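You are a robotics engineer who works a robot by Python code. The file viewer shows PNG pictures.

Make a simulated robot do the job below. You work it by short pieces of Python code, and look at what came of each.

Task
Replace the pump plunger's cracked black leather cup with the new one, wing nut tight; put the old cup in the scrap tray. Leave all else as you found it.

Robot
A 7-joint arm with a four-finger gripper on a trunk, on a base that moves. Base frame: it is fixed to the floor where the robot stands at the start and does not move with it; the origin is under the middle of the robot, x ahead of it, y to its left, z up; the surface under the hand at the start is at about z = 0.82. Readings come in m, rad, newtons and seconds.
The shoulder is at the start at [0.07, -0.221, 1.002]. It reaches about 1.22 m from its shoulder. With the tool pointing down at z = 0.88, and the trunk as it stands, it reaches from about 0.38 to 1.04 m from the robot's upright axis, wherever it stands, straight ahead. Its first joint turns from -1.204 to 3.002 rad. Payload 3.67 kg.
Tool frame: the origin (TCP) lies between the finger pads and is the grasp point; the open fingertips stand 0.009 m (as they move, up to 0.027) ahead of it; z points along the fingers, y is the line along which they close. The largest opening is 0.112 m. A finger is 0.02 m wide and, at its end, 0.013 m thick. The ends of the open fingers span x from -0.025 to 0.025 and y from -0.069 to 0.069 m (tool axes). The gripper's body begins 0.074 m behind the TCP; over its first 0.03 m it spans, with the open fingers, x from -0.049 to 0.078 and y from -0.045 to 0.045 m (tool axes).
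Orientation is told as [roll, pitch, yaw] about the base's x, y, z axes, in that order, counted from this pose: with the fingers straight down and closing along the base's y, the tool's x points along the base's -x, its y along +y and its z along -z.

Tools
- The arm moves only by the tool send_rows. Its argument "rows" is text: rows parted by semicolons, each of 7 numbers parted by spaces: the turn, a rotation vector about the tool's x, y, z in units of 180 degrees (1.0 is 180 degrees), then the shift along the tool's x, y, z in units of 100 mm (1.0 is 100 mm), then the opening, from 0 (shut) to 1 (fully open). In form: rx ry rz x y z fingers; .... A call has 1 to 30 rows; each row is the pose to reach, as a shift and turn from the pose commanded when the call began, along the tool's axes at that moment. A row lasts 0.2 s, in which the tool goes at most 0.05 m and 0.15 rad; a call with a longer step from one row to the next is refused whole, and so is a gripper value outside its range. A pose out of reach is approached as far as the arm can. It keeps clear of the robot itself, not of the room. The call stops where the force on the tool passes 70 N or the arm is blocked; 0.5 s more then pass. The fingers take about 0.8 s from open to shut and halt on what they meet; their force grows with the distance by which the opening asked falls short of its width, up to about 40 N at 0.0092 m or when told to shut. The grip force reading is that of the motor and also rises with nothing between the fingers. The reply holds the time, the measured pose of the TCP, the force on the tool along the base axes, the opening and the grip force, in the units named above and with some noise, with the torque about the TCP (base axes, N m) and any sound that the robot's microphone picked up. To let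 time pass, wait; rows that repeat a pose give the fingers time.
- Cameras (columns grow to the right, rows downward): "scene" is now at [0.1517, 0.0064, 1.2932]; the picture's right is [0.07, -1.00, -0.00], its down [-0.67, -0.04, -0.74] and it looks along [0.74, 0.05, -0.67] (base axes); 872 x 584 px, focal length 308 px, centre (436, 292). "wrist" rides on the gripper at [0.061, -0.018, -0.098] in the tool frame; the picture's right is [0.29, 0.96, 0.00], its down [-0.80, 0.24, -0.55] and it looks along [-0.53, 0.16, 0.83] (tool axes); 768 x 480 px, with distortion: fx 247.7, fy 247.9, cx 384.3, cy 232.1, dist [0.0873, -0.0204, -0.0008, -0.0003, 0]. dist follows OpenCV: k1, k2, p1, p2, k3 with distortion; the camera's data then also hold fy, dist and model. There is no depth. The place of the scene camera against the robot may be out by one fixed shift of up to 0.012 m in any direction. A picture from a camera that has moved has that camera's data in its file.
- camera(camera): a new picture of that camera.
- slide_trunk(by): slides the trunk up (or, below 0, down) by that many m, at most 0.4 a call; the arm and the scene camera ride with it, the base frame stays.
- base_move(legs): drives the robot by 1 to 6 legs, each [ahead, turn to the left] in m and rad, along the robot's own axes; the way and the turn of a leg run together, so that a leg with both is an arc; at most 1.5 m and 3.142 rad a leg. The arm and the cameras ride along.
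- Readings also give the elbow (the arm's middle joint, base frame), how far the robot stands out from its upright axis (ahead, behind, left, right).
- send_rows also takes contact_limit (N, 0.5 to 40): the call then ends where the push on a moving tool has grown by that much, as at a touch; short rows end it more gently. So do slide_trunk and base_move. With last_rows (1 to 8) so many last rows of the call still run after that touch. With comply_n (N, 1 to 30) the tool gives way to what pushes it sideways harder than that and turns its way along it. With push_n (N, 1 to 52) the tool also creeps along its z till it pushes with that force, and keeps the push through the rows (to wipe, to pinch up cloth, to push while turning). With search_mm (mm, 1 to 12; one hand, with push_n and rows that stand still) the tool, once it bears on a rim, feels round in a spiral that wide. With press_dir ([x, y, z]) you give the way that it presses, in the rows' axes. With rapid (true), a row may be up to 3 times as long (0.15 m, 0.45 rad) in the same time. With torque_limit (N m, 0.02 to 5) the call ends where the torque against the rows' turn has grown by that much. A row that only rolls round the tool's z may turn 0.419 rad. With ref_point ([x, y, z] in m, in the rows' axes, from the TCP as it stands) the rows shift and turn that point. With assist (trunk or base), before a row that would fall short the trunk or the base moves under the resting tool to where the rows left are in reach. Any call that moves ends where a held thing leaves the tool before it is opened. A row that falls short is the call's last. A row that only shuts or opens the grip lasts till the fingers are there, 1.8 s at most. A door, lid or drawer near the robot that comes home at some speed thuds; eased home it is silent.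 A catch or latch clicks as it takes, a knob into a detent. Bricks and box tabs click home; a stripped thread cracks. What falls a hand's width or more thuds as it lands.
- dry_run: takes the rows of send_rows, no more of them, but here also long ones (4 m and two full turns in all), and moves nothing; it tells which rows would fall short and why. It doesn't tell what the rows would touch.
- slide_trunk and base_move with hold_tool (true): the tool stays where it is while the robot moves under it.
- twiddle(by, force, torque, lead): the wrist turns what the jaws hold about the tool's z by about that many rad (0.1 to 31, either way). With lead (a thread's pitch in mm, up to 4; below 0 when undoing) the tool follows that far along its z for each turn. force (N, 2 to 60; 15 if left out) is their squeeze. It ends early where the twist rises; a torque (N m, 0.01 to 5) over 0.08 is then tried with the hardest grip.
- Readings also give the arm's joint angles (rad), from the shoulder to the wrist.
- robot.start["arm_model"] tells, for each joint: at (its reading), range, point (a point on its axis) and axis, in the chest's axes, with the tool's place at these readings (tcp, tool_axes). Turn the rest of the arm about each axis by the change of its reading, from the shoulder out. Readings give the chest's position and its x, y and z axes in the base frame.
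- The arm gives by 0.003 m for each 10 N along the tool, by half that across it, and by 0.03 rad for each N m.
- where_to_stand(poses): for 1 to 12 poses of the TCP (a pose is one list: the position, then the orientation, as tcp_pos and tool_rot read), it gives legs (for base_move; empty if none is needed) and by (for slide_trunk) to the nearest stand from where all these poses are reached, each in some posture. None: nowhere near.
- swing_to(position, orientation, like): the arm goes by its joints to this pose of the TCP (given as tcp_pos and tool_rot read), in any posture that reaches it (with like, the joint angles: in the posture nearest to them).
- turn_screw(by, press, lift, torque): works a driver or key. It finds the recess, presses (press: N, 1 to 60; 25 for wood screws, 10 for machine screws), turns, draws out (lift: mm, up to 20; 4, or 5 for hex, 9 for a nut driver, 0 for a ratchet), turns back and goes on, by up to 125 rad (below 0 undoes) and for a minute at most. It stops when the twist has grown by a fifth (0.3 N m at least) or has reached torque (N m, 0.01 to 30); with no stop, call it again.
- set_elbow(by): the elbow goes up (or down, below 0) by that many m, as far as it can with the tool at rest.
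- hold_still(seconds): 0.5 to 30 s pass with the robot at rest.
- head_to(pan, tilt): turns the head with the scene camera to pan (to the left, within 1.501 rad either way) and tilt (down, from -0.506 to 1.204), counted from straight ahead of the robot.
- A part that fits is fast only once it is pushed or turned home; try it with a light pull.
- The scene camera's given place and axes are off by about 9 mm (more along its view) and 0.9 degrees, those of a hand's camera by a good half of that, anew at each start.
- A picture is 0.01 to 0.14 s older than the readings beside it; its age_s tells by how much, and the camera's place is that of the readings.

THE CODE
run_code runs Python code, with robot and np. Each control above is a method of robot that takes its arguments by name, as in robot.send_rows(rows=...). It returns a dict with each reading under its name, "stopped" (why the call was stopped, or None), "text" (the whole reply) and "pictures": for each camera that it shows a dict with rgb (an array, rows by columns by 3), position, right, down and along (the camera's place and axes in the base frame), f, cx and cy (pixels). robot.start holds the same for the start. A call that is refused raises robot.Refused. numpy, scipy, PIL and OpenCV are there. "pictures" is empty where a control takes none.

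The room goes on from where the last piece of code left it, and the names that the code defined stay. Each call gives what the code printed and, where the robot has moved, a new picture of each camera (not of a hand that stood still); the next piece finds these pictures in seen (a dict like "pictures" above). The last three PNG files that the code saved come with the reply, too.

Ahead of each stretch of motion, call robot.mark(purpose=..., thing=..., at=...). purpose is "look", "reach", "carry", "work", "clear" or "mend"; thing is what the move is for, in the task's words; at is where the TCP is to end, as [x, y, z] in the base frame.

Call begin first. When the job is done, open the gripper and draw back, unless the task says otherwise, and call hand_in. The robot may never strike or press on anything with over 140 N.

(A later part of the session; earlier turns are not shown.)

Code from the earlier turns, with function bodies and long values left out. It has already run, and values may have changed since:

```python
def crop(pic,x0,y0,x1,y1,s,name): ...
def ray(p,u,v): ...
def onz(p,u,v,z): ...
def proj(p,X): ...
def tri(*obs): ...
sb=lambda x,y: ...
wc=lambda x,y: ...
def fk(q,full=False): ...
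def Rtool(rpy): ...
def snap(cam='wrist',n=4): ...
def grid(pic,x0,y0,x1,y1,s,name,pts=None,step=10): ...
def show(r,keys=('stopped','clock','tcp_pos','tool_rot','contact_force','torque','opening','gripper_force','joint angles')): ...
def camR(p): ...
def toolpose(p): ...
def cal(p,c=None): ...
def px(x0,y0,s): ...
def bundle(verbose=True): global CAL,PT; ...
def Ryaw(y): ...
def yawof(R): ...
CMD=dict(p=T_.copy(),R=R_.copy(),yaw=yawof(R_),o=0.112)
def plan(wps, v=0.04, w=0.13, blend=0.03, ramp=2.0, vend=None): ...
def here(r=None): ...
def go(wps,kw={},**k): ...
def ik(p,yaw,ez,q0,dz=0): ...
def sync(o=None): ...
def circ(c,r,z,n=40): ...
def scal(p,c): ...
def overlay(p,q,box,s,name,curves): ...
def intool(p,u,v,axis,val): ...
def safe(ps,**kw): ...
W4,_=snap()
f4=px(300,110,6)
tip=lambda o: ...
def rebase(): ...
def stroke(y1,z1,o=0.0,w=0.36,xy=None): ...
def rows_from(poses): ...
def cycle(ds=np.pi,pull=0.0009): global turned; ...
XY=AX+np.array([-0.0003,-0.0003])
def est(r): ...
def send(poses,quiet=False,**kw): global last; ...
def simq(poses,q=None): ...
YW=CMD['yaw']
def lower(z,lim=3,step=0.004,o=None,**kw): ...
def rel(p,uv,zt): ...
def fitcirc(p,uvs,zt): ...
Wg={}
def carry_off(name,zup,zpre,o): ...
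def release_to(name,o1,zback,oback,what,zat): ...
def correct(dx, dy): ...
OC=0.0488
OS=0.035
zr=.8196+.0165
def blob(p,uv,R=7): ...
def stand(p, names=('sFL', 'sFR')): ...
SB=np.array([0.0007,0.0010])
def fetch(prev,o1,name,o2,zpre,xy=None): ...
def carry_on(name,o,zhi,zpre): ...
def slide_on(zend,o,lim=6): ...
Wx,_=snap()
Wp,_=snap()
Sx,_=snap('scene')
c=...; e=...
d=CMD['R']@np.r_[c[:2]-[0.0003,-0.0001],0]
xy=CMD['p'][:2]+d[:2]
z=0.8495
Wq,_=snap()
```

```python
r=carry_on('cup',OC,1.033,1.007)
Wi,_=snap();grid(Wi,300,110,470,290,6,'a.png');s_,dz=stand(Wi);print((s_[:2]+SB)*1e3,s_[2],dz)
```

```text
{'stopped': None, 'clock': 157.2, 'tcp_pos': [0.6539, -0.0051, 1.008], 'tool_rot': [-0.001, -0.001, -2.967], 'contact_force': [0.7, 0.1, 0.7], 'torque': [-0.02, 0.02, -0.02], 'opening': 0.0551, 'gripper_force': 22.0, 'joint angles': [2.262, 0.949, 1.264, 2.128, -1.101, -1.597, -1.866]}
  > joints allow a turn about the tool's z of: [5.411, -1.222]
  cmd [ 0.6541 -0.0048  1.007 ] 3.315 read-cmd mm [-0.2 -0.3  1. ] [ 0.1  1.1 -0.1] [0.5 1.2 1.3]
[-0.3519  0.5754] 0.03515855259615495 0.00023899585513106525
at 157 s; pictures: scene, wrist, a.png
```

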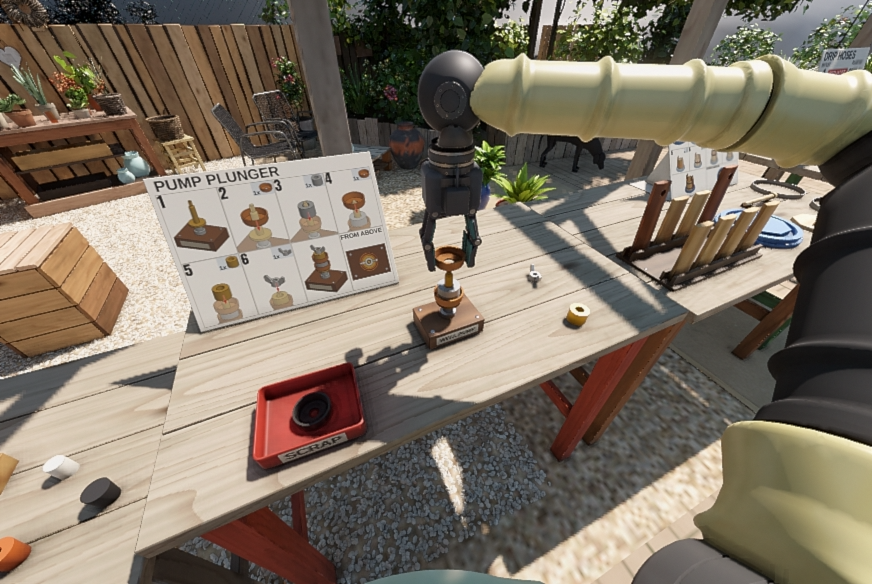

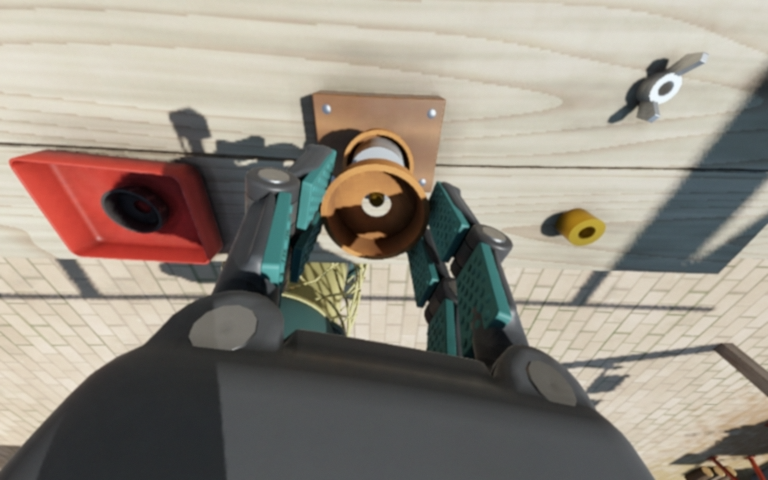

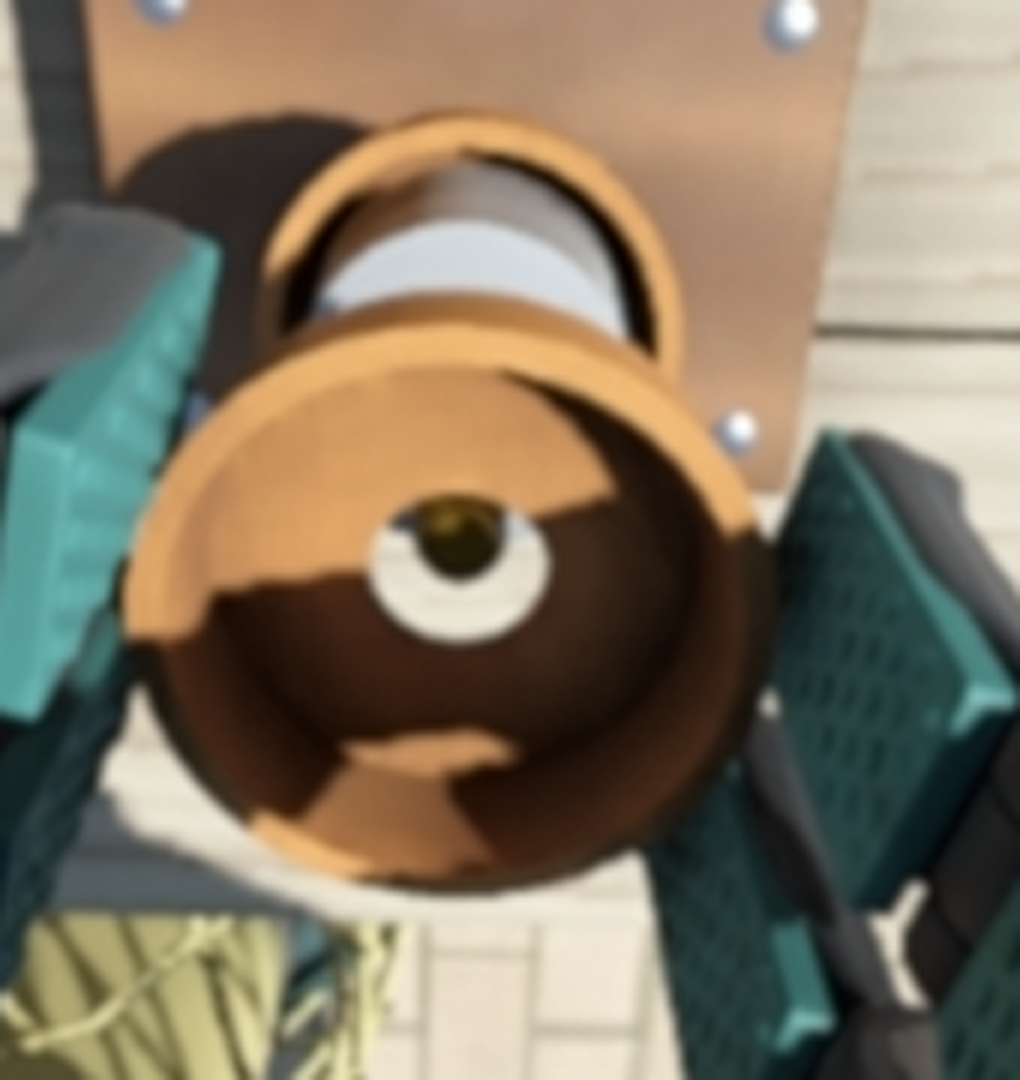

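```python
correct(-0.001,0.0)
r=slide_on(0.951,OC,6)
Wx,_=snap();grid(Wx,300,110,470,290,6,'a.png');Sx,_=snap('scene');grid(Sx,410,220,490,360,7,'b.png');print((stand(Wx)[0][:2]+SB)*1e3)
```

```text
{'stopped': "stopped in row 12: the force on the tool changed by as much as was asked; the commanded pose now lies on the row's line, as far along as the tool got", 'clock': 160.2, 'tcp_pos': [0.6541, -0.004, 0.9587], 'tool_rot': [-0.001, -0.001, -2.967], 'contact_force': [0.3, 0.0, 1.7], 'torque': [-0.03, -0.05, -0.01], 'opening': 0.0551, 'gripper_force': 22.4, 'joint angles': [2.213, 0.962, 1.229, 2.175, -1.169, -1.538, -1.845]}
  > joints allow a turn about the tool's z of: [6.283, -1.222]
  > stopped in row 12: the force on the tool changed by as much as was asked; the commanded pose now lies on the row's line, as far along as the tool got
  cmd [ 0.6534 -0.0035  0.9588] 3.315 read-cmd mm [ 0.7 -0.5 -0.1] [-0.6  0.5 -0.6] [-0.2 -0.1  0.7]
[1.2154 0.6641]
at 160 s; pictures: scene, wrist, a.png, b.png
```

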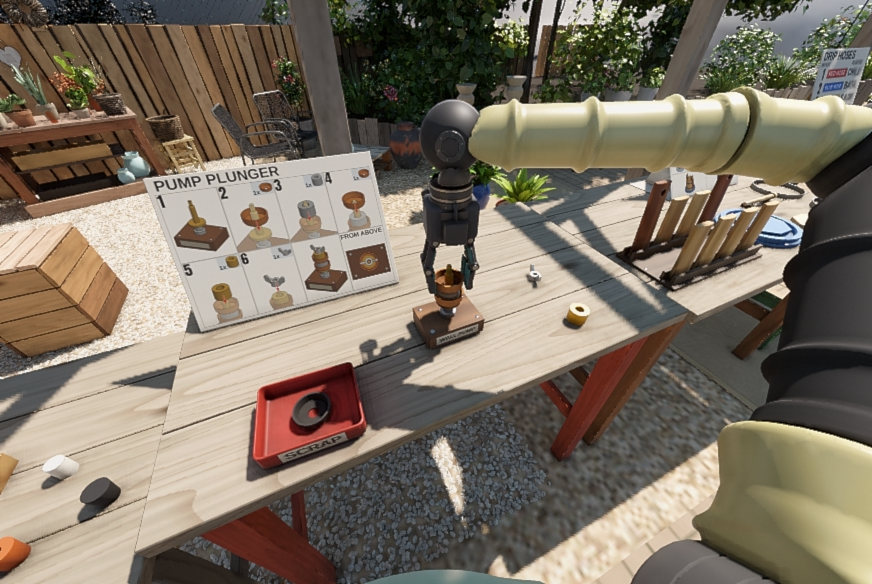

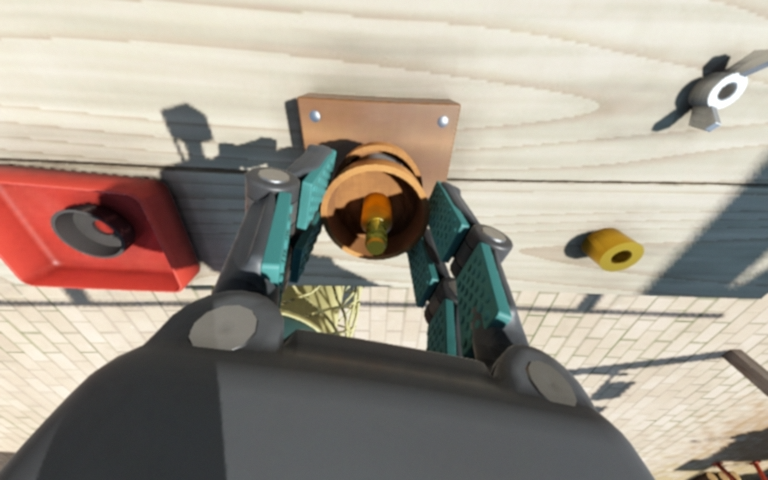

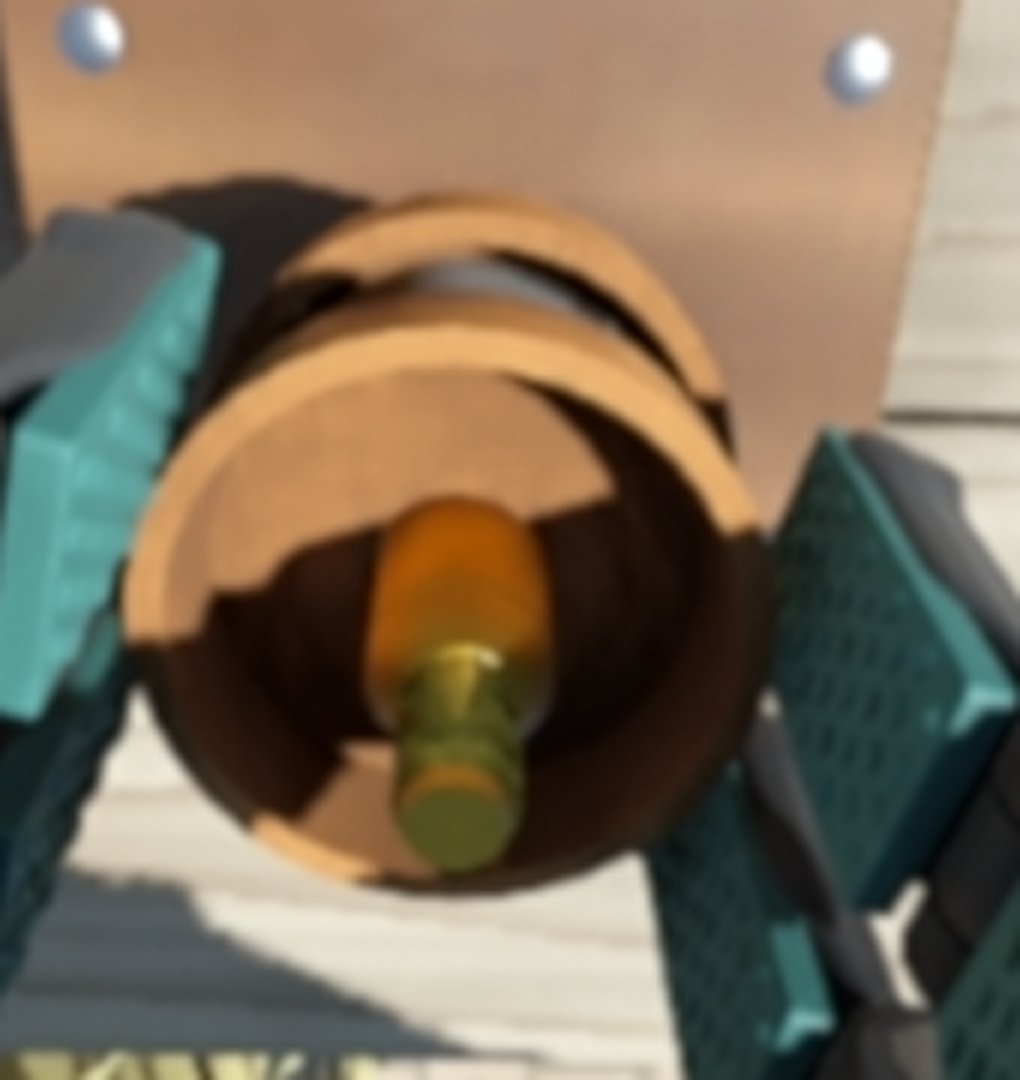

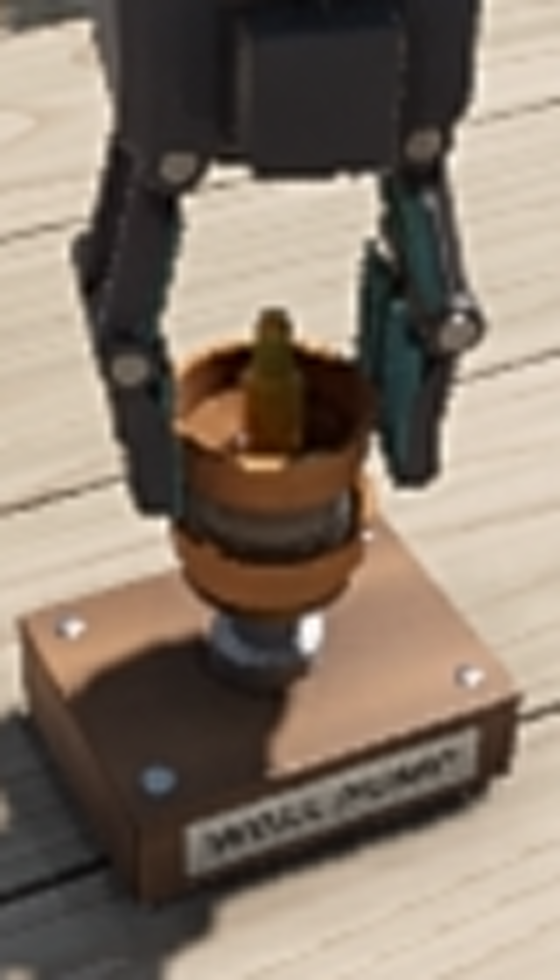

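```python
correct(0.0008,0.0004)
r=fetch('cup',0.070,'brass',0.058,0.88)
Wp,_=snap();grid(Wp,300,110,470,290,6,'a.png');Sx,_=snap('scene');grid(Sx,410,220,490,360,7,'b.png')
```

```text
{'stopped': None, 'clock': 164.1, 'tcp_pos': [0.6736, -0.2788, 0.8808], 'tool_rot': [-0.002, 0.003, -2.965], 'contact_force': [-0.1, -0.1, 0.4], 'torque': [0.0, 0.01, -0.05], 'opening': 0.0579, 'gripper_force': 0.1, 'joint angles': [2.279, 1.562, 1.098, 2.231, -1.421, -1.749, -2.309]}
  > joints allow a turn about the tool's z of: [5.236, -0.698]
  cmd [ 0.6733 -0.2784  0.88  ] 3.315 read-cmd mm [ 0.3 -0.4  0.8] [-0.1 -0.6 -1.5] [ 0.2 -0.2  0.1]
at 164 s; pictures: scene, wrist, a.png, b.png
```

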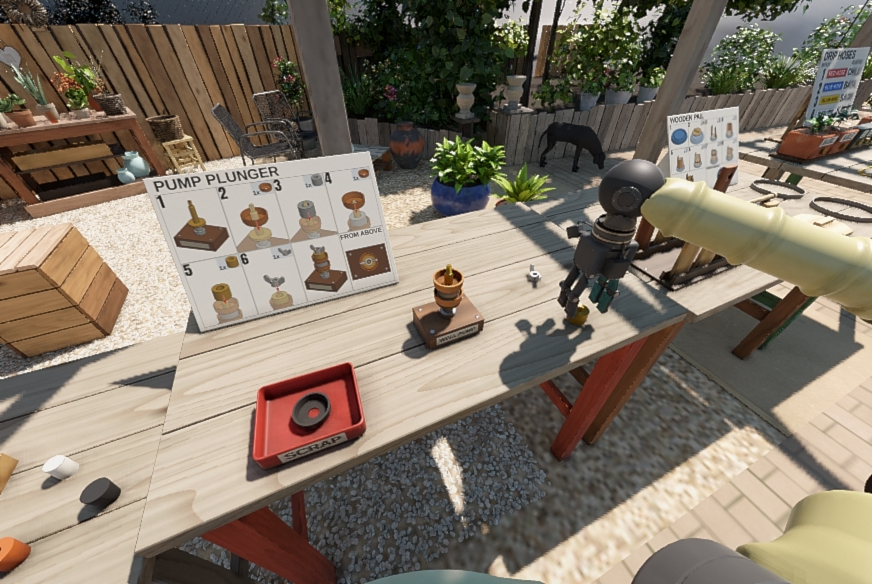

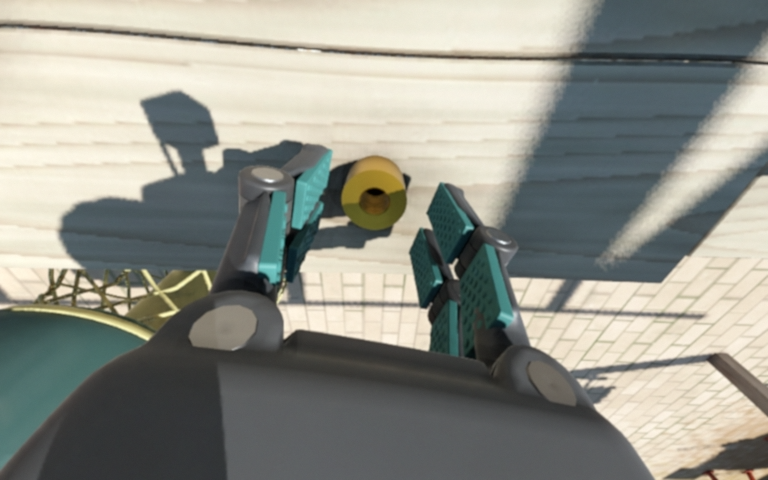

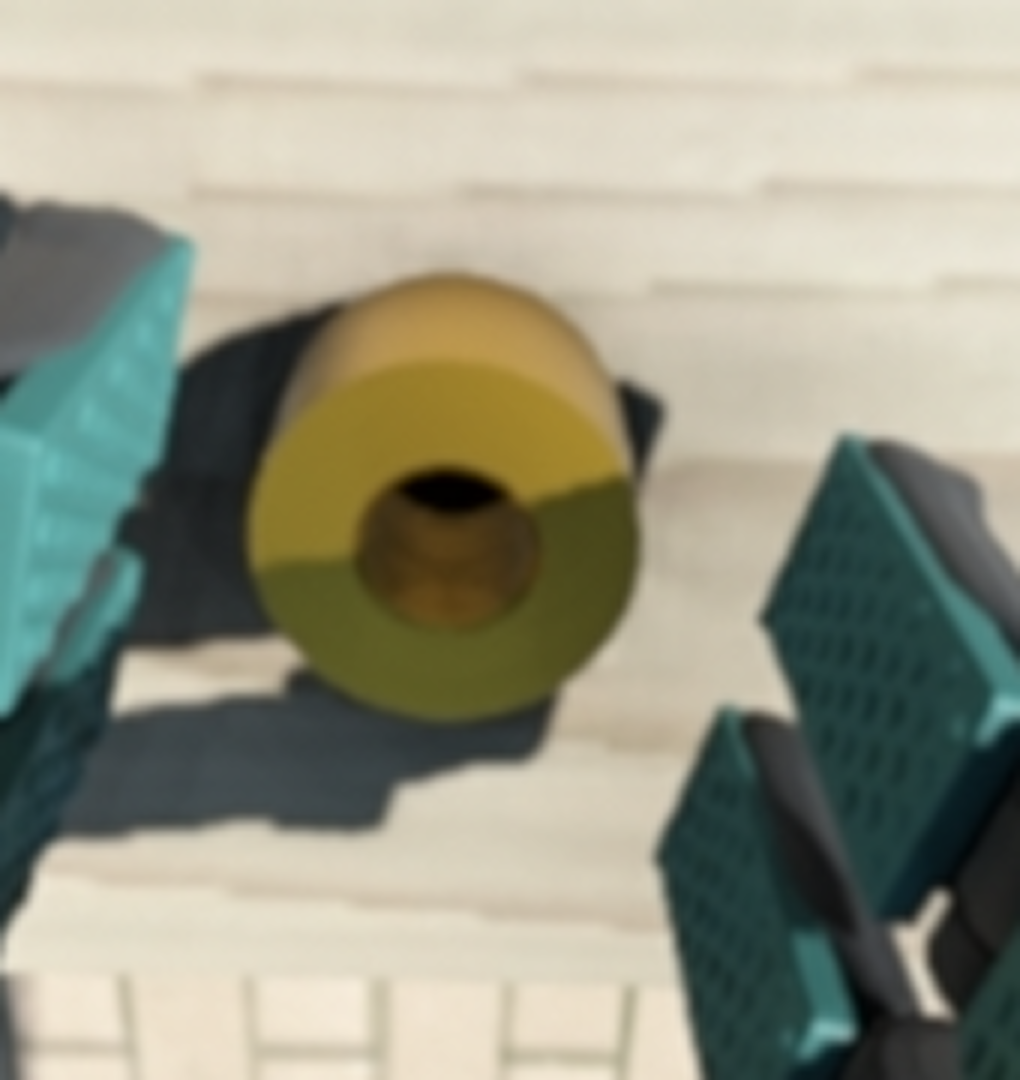

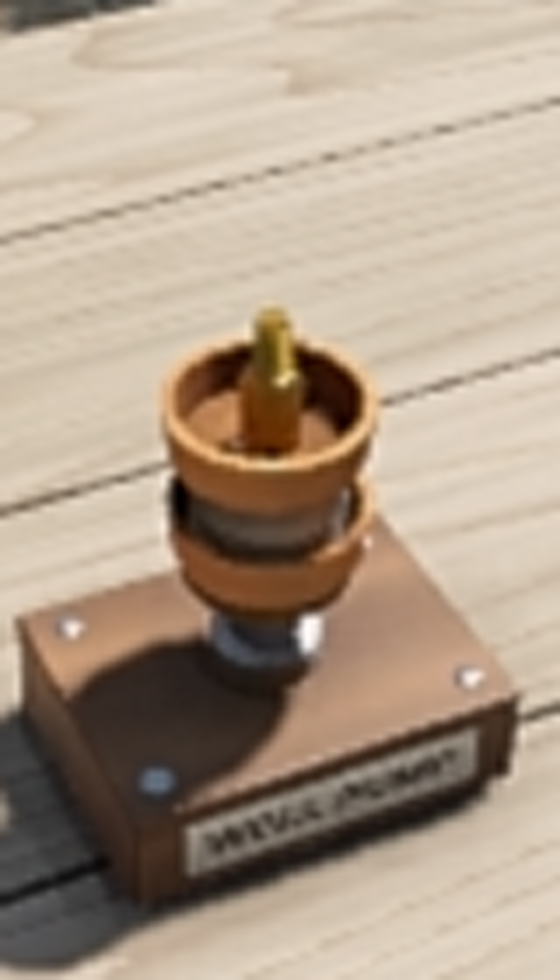

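```python
refb=fitcirc(Wg['brass'],[f4(*a) for a in((450,443),(231,635),(668,630),(445,822),(300,495),(600,505))],.0150);print('ref',refb)
c,e=fitcirc(Wp,[f4(*a) for a in((448,358),(248,540),(640,540),(443,722),(310,408),(585,412))],.0150+.88-.862);print(c,e)
d=CMD['R']@np.r_[c[:2]-[0,0.0001],0];xy=CMD['p'][:2]+d[:2];print(d)
z=0.8625;OB=0.032
r=safe(plan([([*xy,z],YW,0.048)],v=0.012,ramp=1.3)+[([*xy,z],YW,OB)])
Wq,_=snap();grid(Wq,300,110,470,290,6,'a.png')
```

```text
ref (array([-0.0007,  0.0002,  0.0195]), np.float64(0.00028810510589865126))
[-0.0003 -0.0008  0.0198] 0.0003408242545512828
[-0.0004  0.0008  0.    ]
{'stopped': None, 'clock': 165.6, 'tcp_pos': [0.6742, -0.278, 0.8621], 'tool_rot': [-0.002, 0.003, -2.965], 'contact_force': [0.4, -0.1, 1.5], 'torque': [0.0, 0.05, 0.0], 'opening': 0.0376, 'gripper_force': 22.2, 'joint angles': [2.264, 1.567, 1.079, 2.238, -1.443, -1.723, -2.309]}
  > joints allow a turn about the tool's z of: [5.236, -0.698]
  cmd [ 0.6729 -0.2776  0.8625] 3.315 read-cmd mm [ 1.3 -0.4 -0.4] [ 0.8 -0.6 -1.1] [0.8 0.3 1.9]
at 166 s; pictures: scene, wrist, a.png
```

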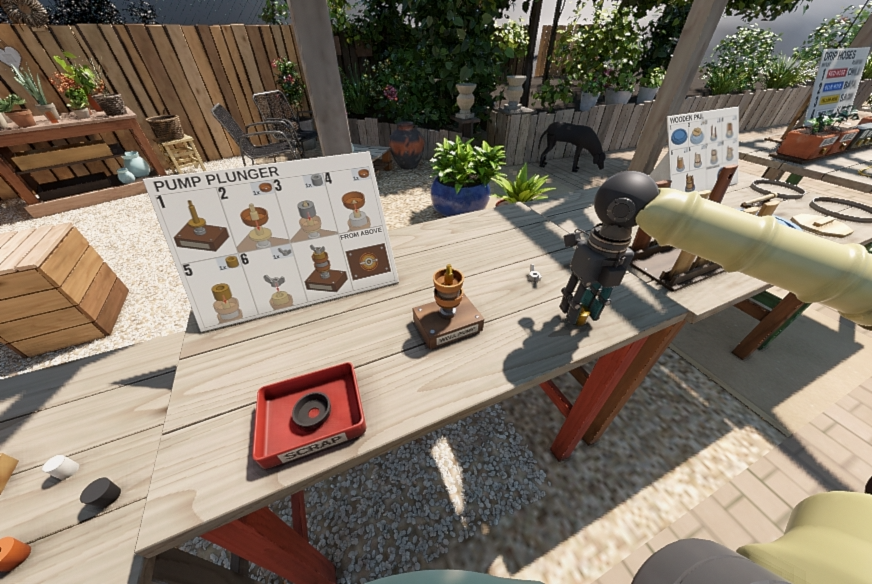

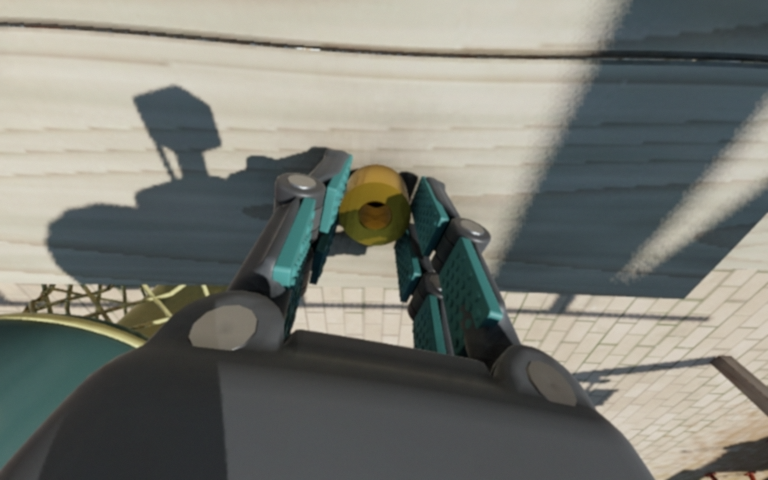

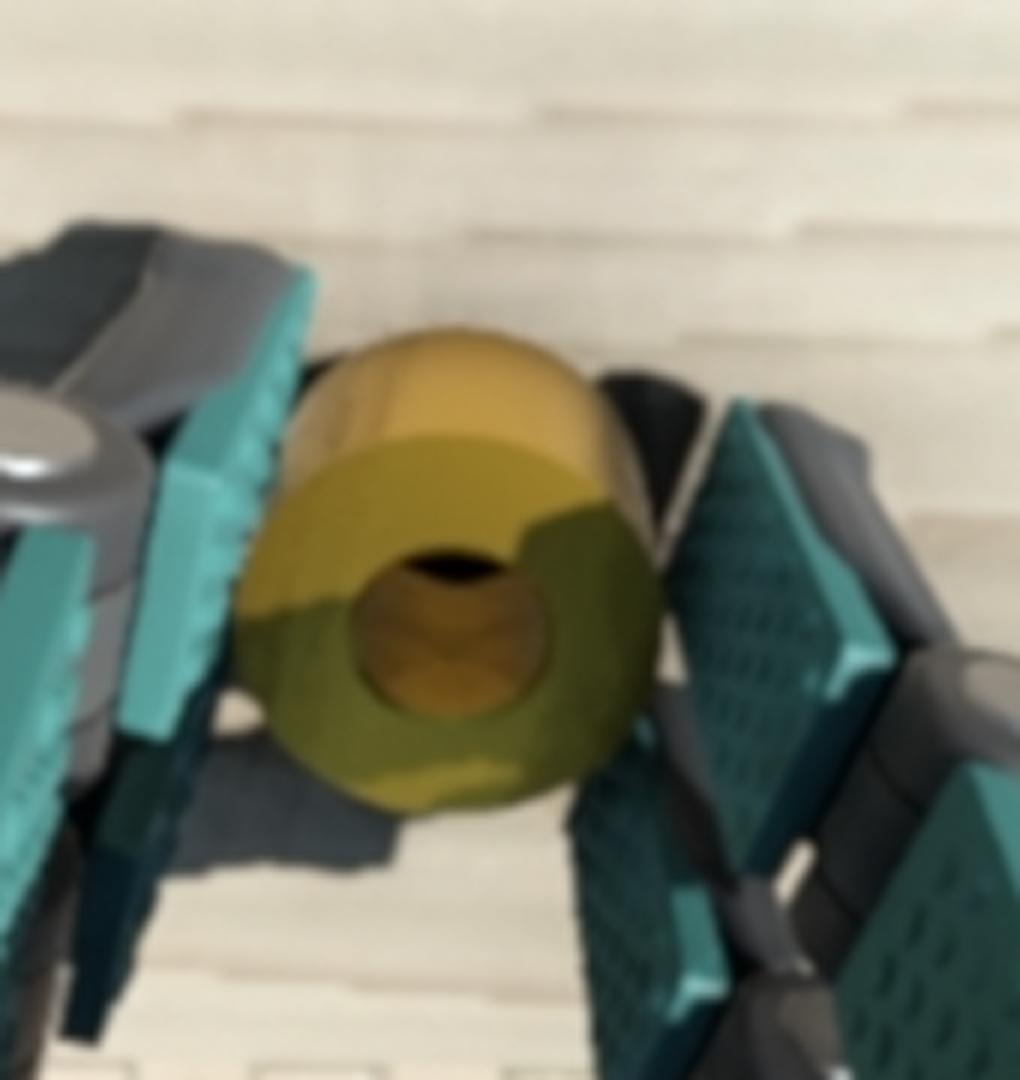

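```python
r=carry_on('brass',OB,1.044,1.02)
Wi,_=snap();grid(Wi,300,90,470,270,6,'a.png');s_,dz=stand(Wi);print((s_[:2]+SB)*1e3,s_[2],dz)
```

```text
{'stopped': None, 'clock': 169.1, 'tcp_pos': [0.655, -0.0038, 1.0192], 'tool_rot': [-0.001, 0.002, -2.965], 'contact_force': [-0.3, 0.4, -2.5], 'torque': [-0.03, 0.03, -0.02], 'opening': 0.0376, 'gripper_force': 22.5, 'joint angles': [2.276, 0.946, 1.269, 2.115, -1.084, -1.609, -1.873]}
  > joints allow a turn about the tool's z of: [5.411, -1.222]
  cmd [ 0.6541 -0.0048  1.02  ] 3.315 read-cmd mm [ 0.9  1.  -0.8] [ 0.6  1.  -2.5] [0.9 1.  0.1]
[0.0055 0.699 ] 0.04648307316718054 -0.0004922451337820055
at 169 s; pictures: scene, wrist, a.png
```

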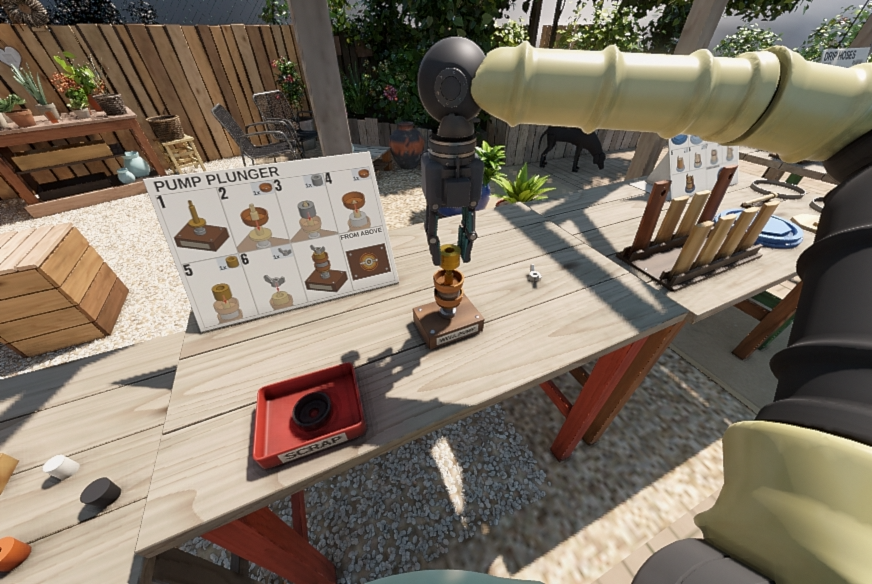

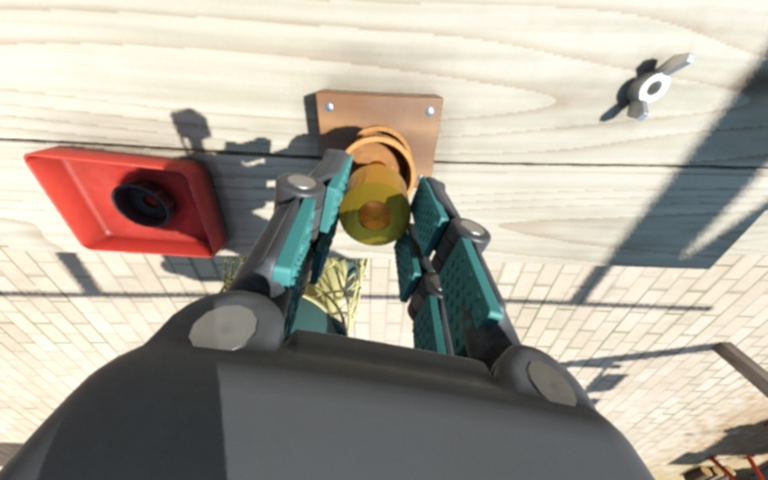

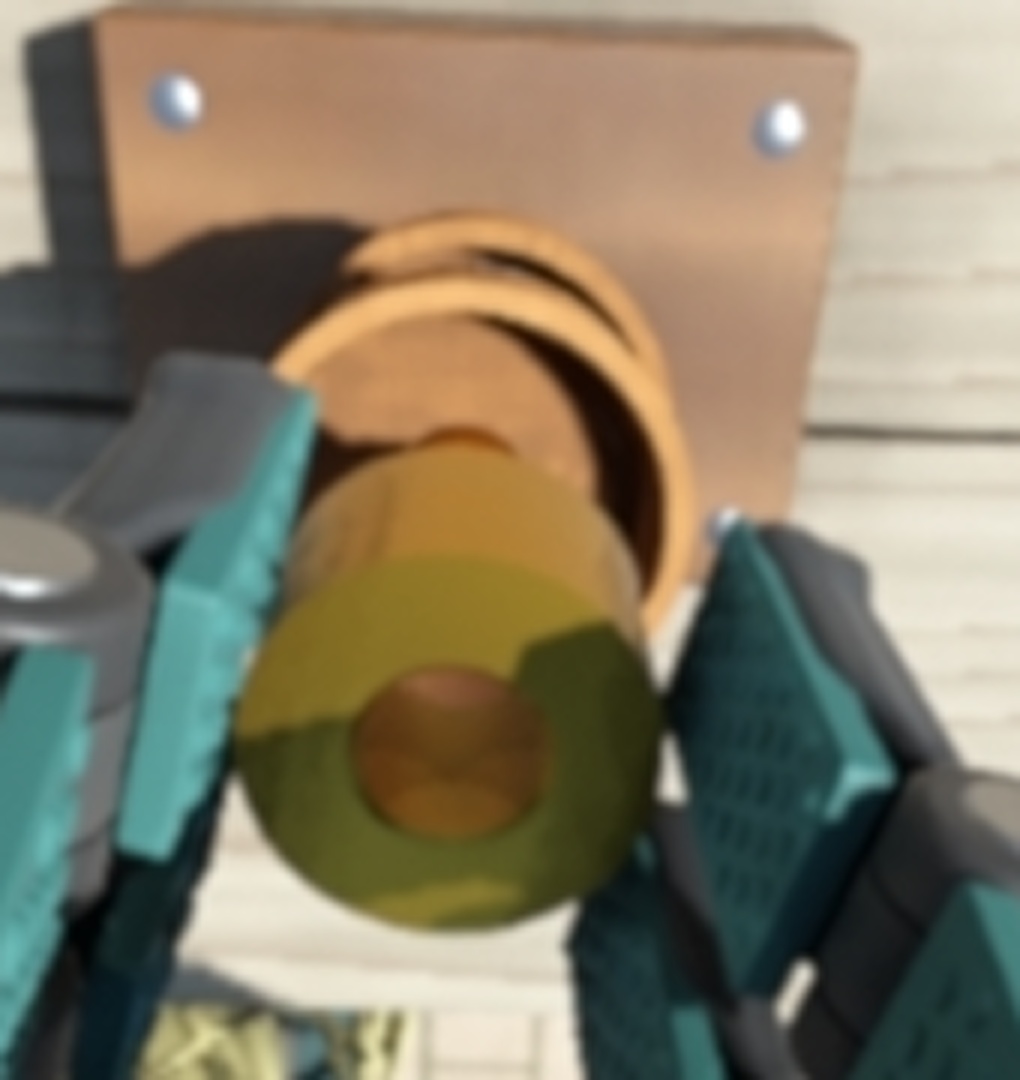

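```python
correct(0.0,0.0003)
r=slide_on(0.968,OB,7)
Wx,_=snap();grid(Wx,300,110,470,290,6,'a.png');Sx,_=snap('scene');grid(Sx,410,220,490,360,7,'b.png');print((stand(Wx)[0][:2]+SB)*1e3)
print(onz(cal(Wi),652,87,.8325),onz(cal(Wq2:=Wx),702,89.5,.8325))
```

```text
{'stopped': "stopped in row 12: the force on the tool changed by as much as was asked; the commanded pose now lies on the row's line, as far along as the tool got", 'clock': 171.9, 'tcp_pos': [0.6544, -0.0051, 0.9745], 'tool_rot': [-0.001, 0.002, -2.965], 'contact_force': [0.8, -0.8, -1.7], 'torque': [-0.03, -0.01, 0.02], 'opening': 0.0376, 'gripper_force': 22.5, 'joint angles': [2.244, 0.958, 1.222, 2.159, -1.141, -1.548, -1.861]}
  > joints allow a turn about the tool's z of: [6.109, -1.222]
  > stopped in row 12: the force on the tool changed by as much as was asked; the commanded pose now lies on the row's line, as far along as the tool got
  cmd [ 0.6547 -0.0046  0.975 ] 3.315 read-cmd mm [-0.3 -0.5 -0.5] [0.2 0.5 0.1] [ 0.1 -0.   0.4]
[ 0.393  -0.5394]
[ 0.8106 -0.219   0.8325] [ 0.8124 -0.2207  0.8325]
at 172 s; pictures: scene, wrist, a.png, b.png
```

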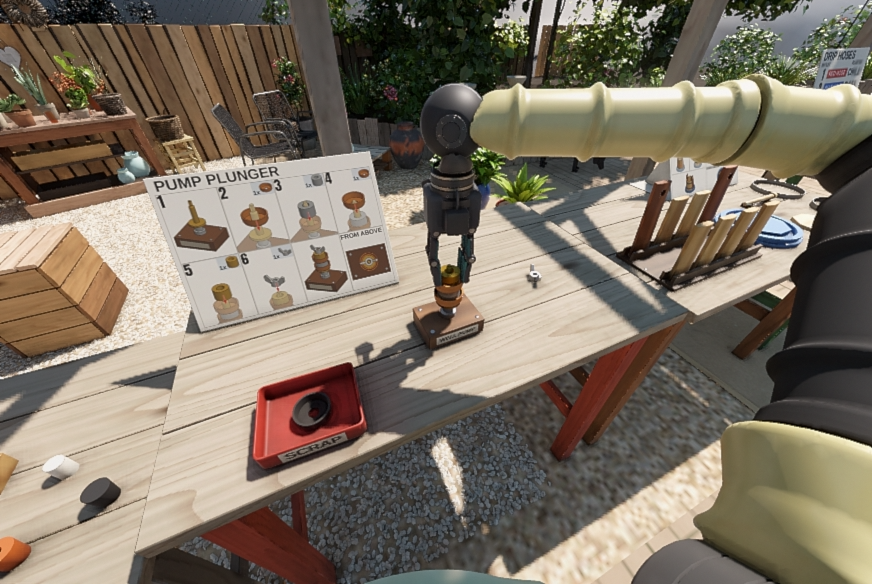

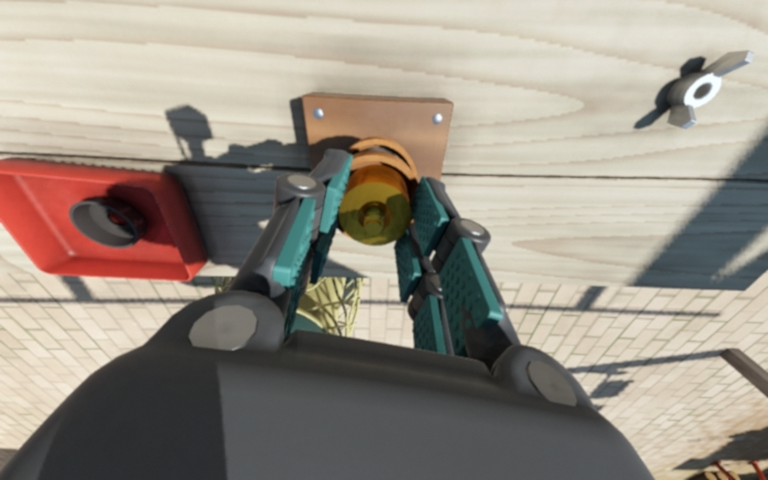

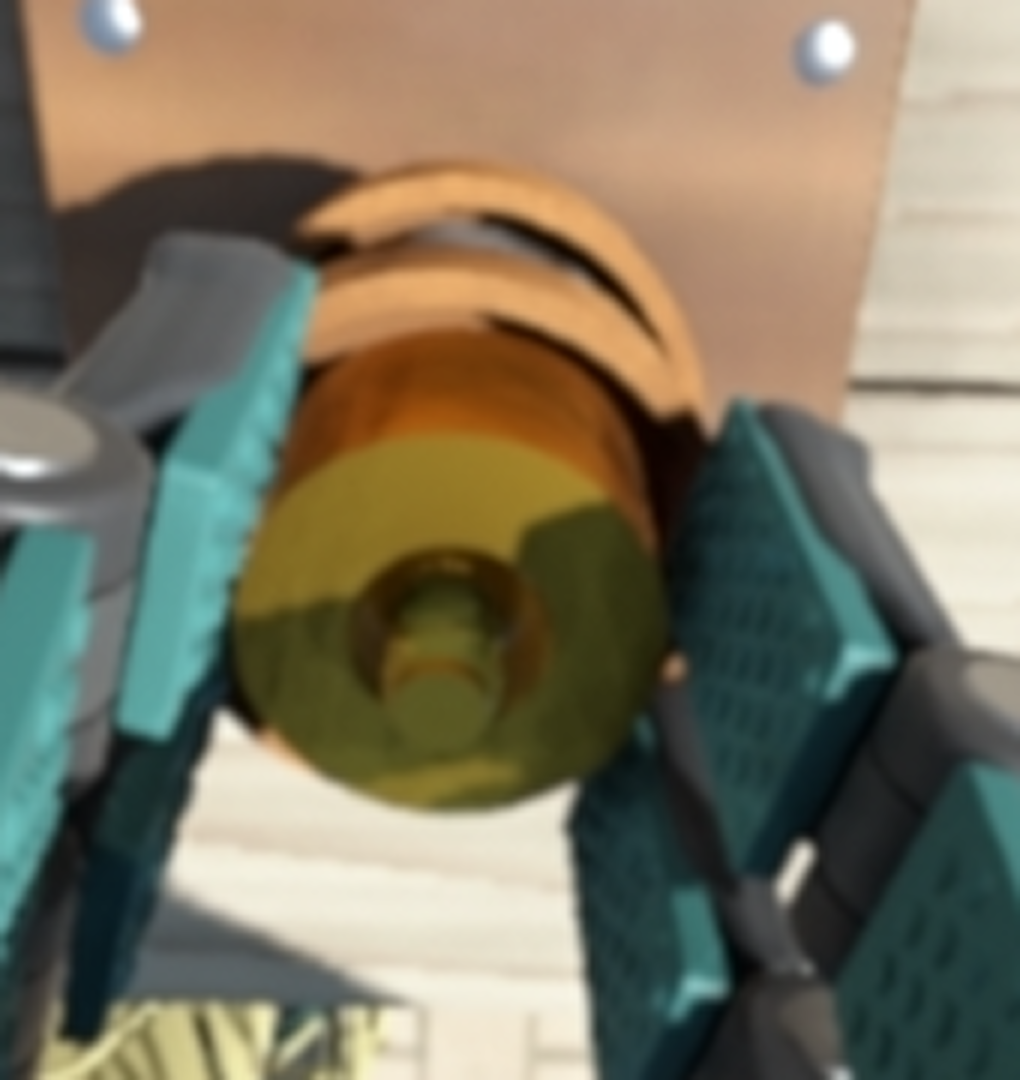

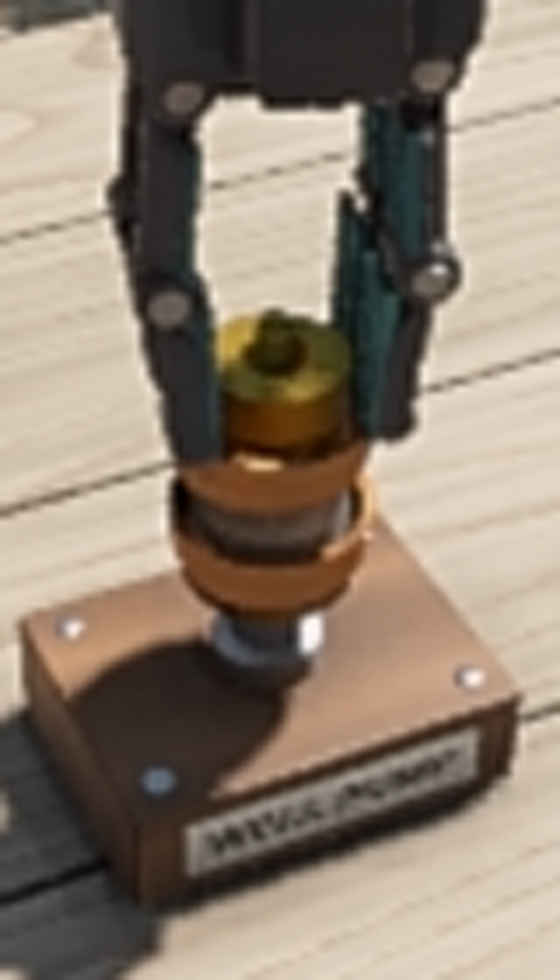

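```python
r=fetch('brass',0.052,'nut',0.028,0.882,xy=np.array([0.8105,-0.2198]))
Wp,_=snap();grid(Wp,330,130,440,250,9,'a.png');grid(W4,330,130,440,250,9,'c.png');Sx,_=snap('scene');grid(Sx,410,220,490,360,7,'b.png')
```

```text
{'stopped': None, 'clock': 176.3, 'tcp_pos': [0.8114, -0.2203, 0.8823], 'tool_rot': [-0.002, 0.0, -2.969], 'contact_force': [0.4, 0.2, -0.8], 'torque': [0.01, -0.01, -0.02], 'opening': 0.0289, 'gripper_force': 0.1, 'joint angles': [2.155, 1.267, 1.093, 1.92, -1.386, -1.592, -2.374]}
  > joints allow a turn about the tool's z of: [5.411, -0.524]
  cmd [ 0.8105 -0.2198  0.882 ] 3.315 read-cmd mm [ 0.9 -0.5  0.3] [-0.2 -0.6 -0.8] [1.3 1.2 0.7]
at 176 s; pictures: scene, wrist, a.png, c.png, b.png
```

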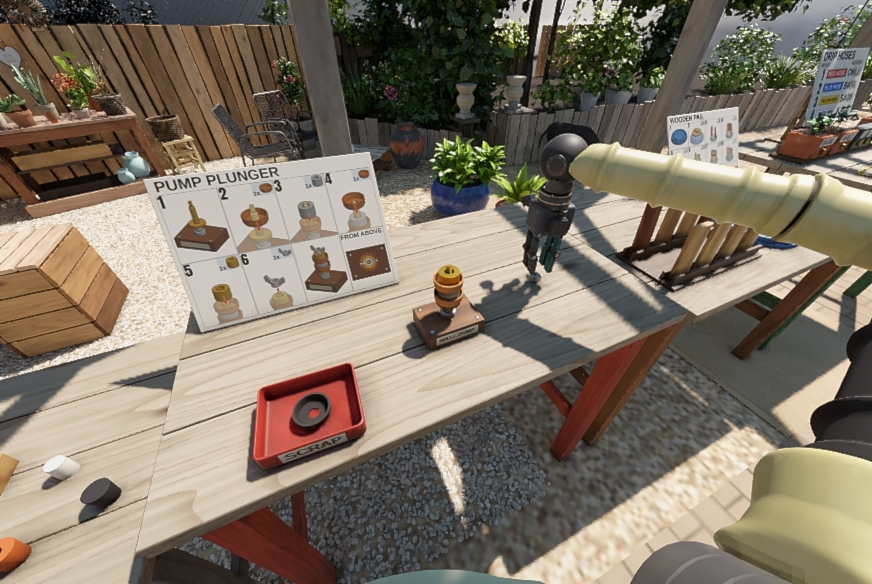

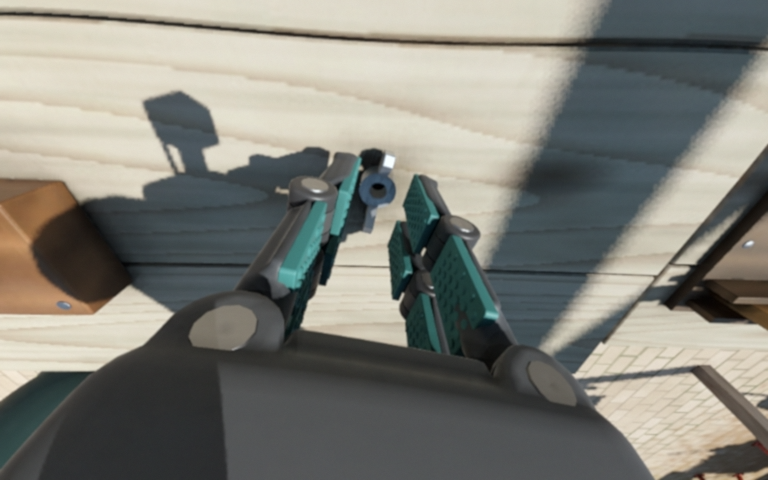

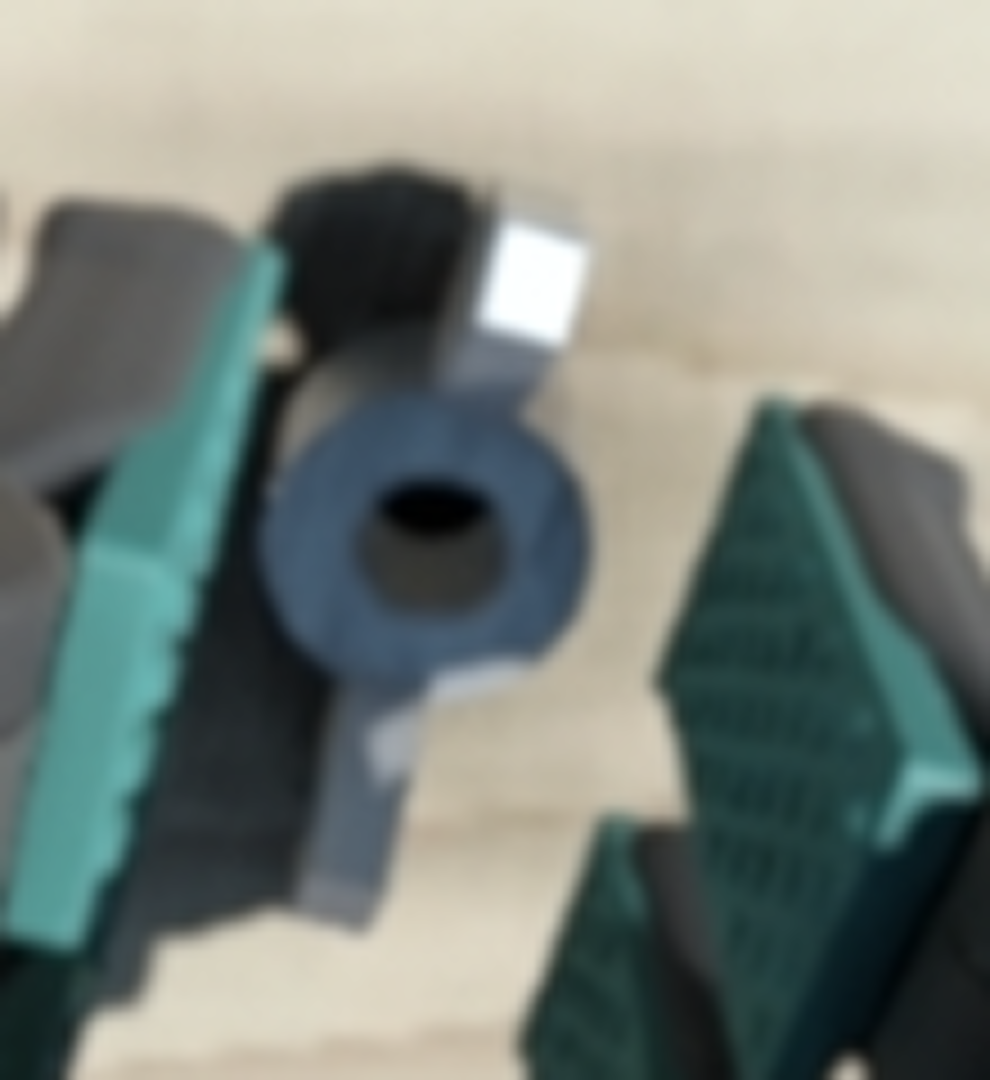

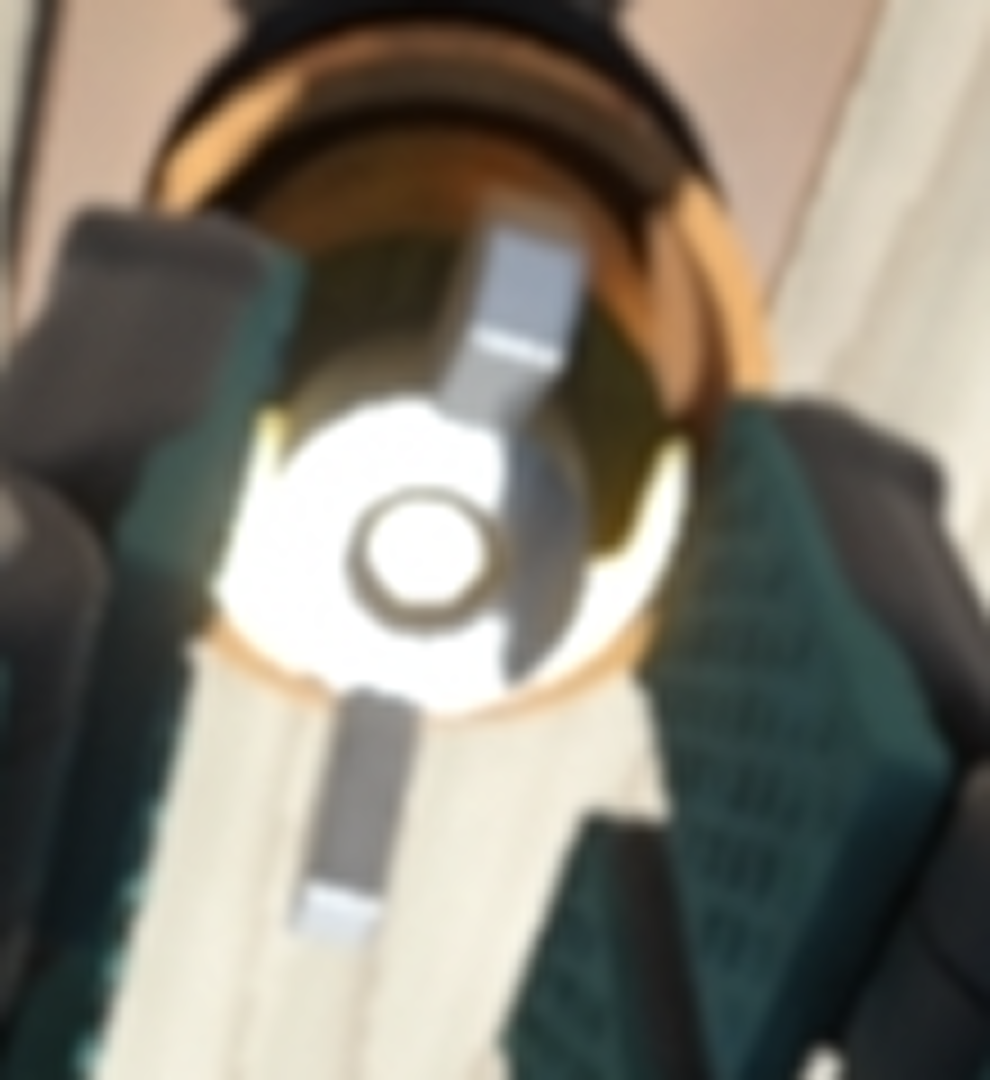

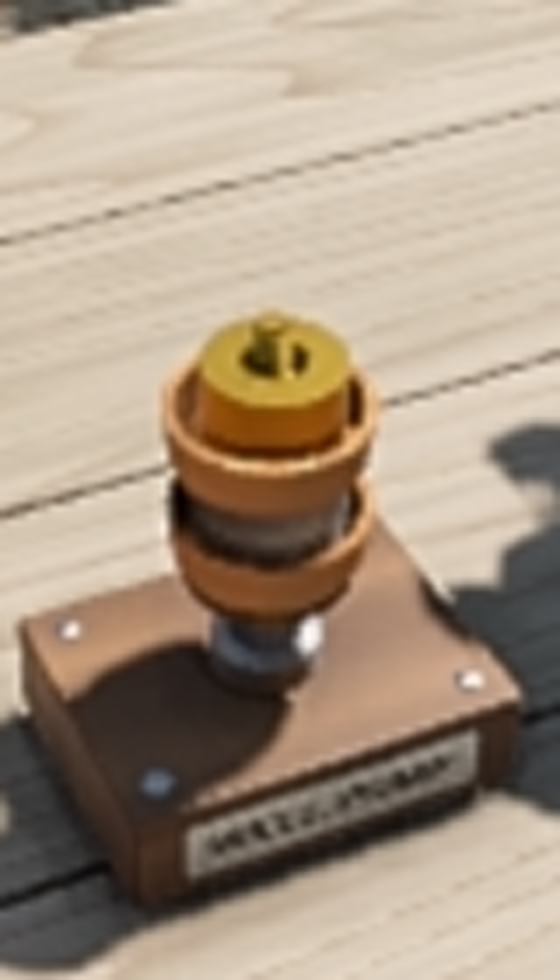

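```python
f6=px(330,130,9)
c=rel(Wp,f6(431,548),.882-.8326);a=rel(Wp,f6(520,340),.882-.8463);b=rel(Wp,f6(342,893),.882-.8463);print(c,a,b,np.arctan2(*(a-b)[1::-1]))
d=CMD['R']@np.r_[c[:2]-[0,0.0002],0];xy=CMD['p'][:2]+d[:2];print(d)
z=0.8618
r=safe(plan([([*xy,z],YW,0.018)],v=0.012,ramp=1.3)+[([*xy,z],YW,0.0)])
Wq,_=snap();grid(Wq,300,110,470,290,6,'a.png')
```

```text
[0.0005 0.001  0.0494] [0.0212 0.0012 0.0357] [-0.0215  0.0006  0.0357] 0.012786444921169251
[ 0.0006 -0.0007  0.    ]
{'stopped': None, 'clock': 177.7, 'tcp_pos': [0.8119, -0.2194, 0.8615], 'tool_rot': [-0.004, -0.002, -2.969], 'contact_force': [0.7, 1.4, -0.2], 'torque': [0.01, -0.02, -0.01], 'opening': 0.0062, 'gripper_force': 39.4, 'joint angles': [2.138, 1.271, 1.073, 1.923, -1.4, -1.56, -2.375]}
  > joints allow a turn about the tool's z of: [5.411, -0.524]
  cmd [ 0.8111 -0.2205  0.8618] 3.315 read-cmd mm [ 0.8  1.1 -0.3] [ 0.2 -0.   0.2] [1.8 0.8 0.4]
at 178 s; pictures: scene, wrist, a.png
```

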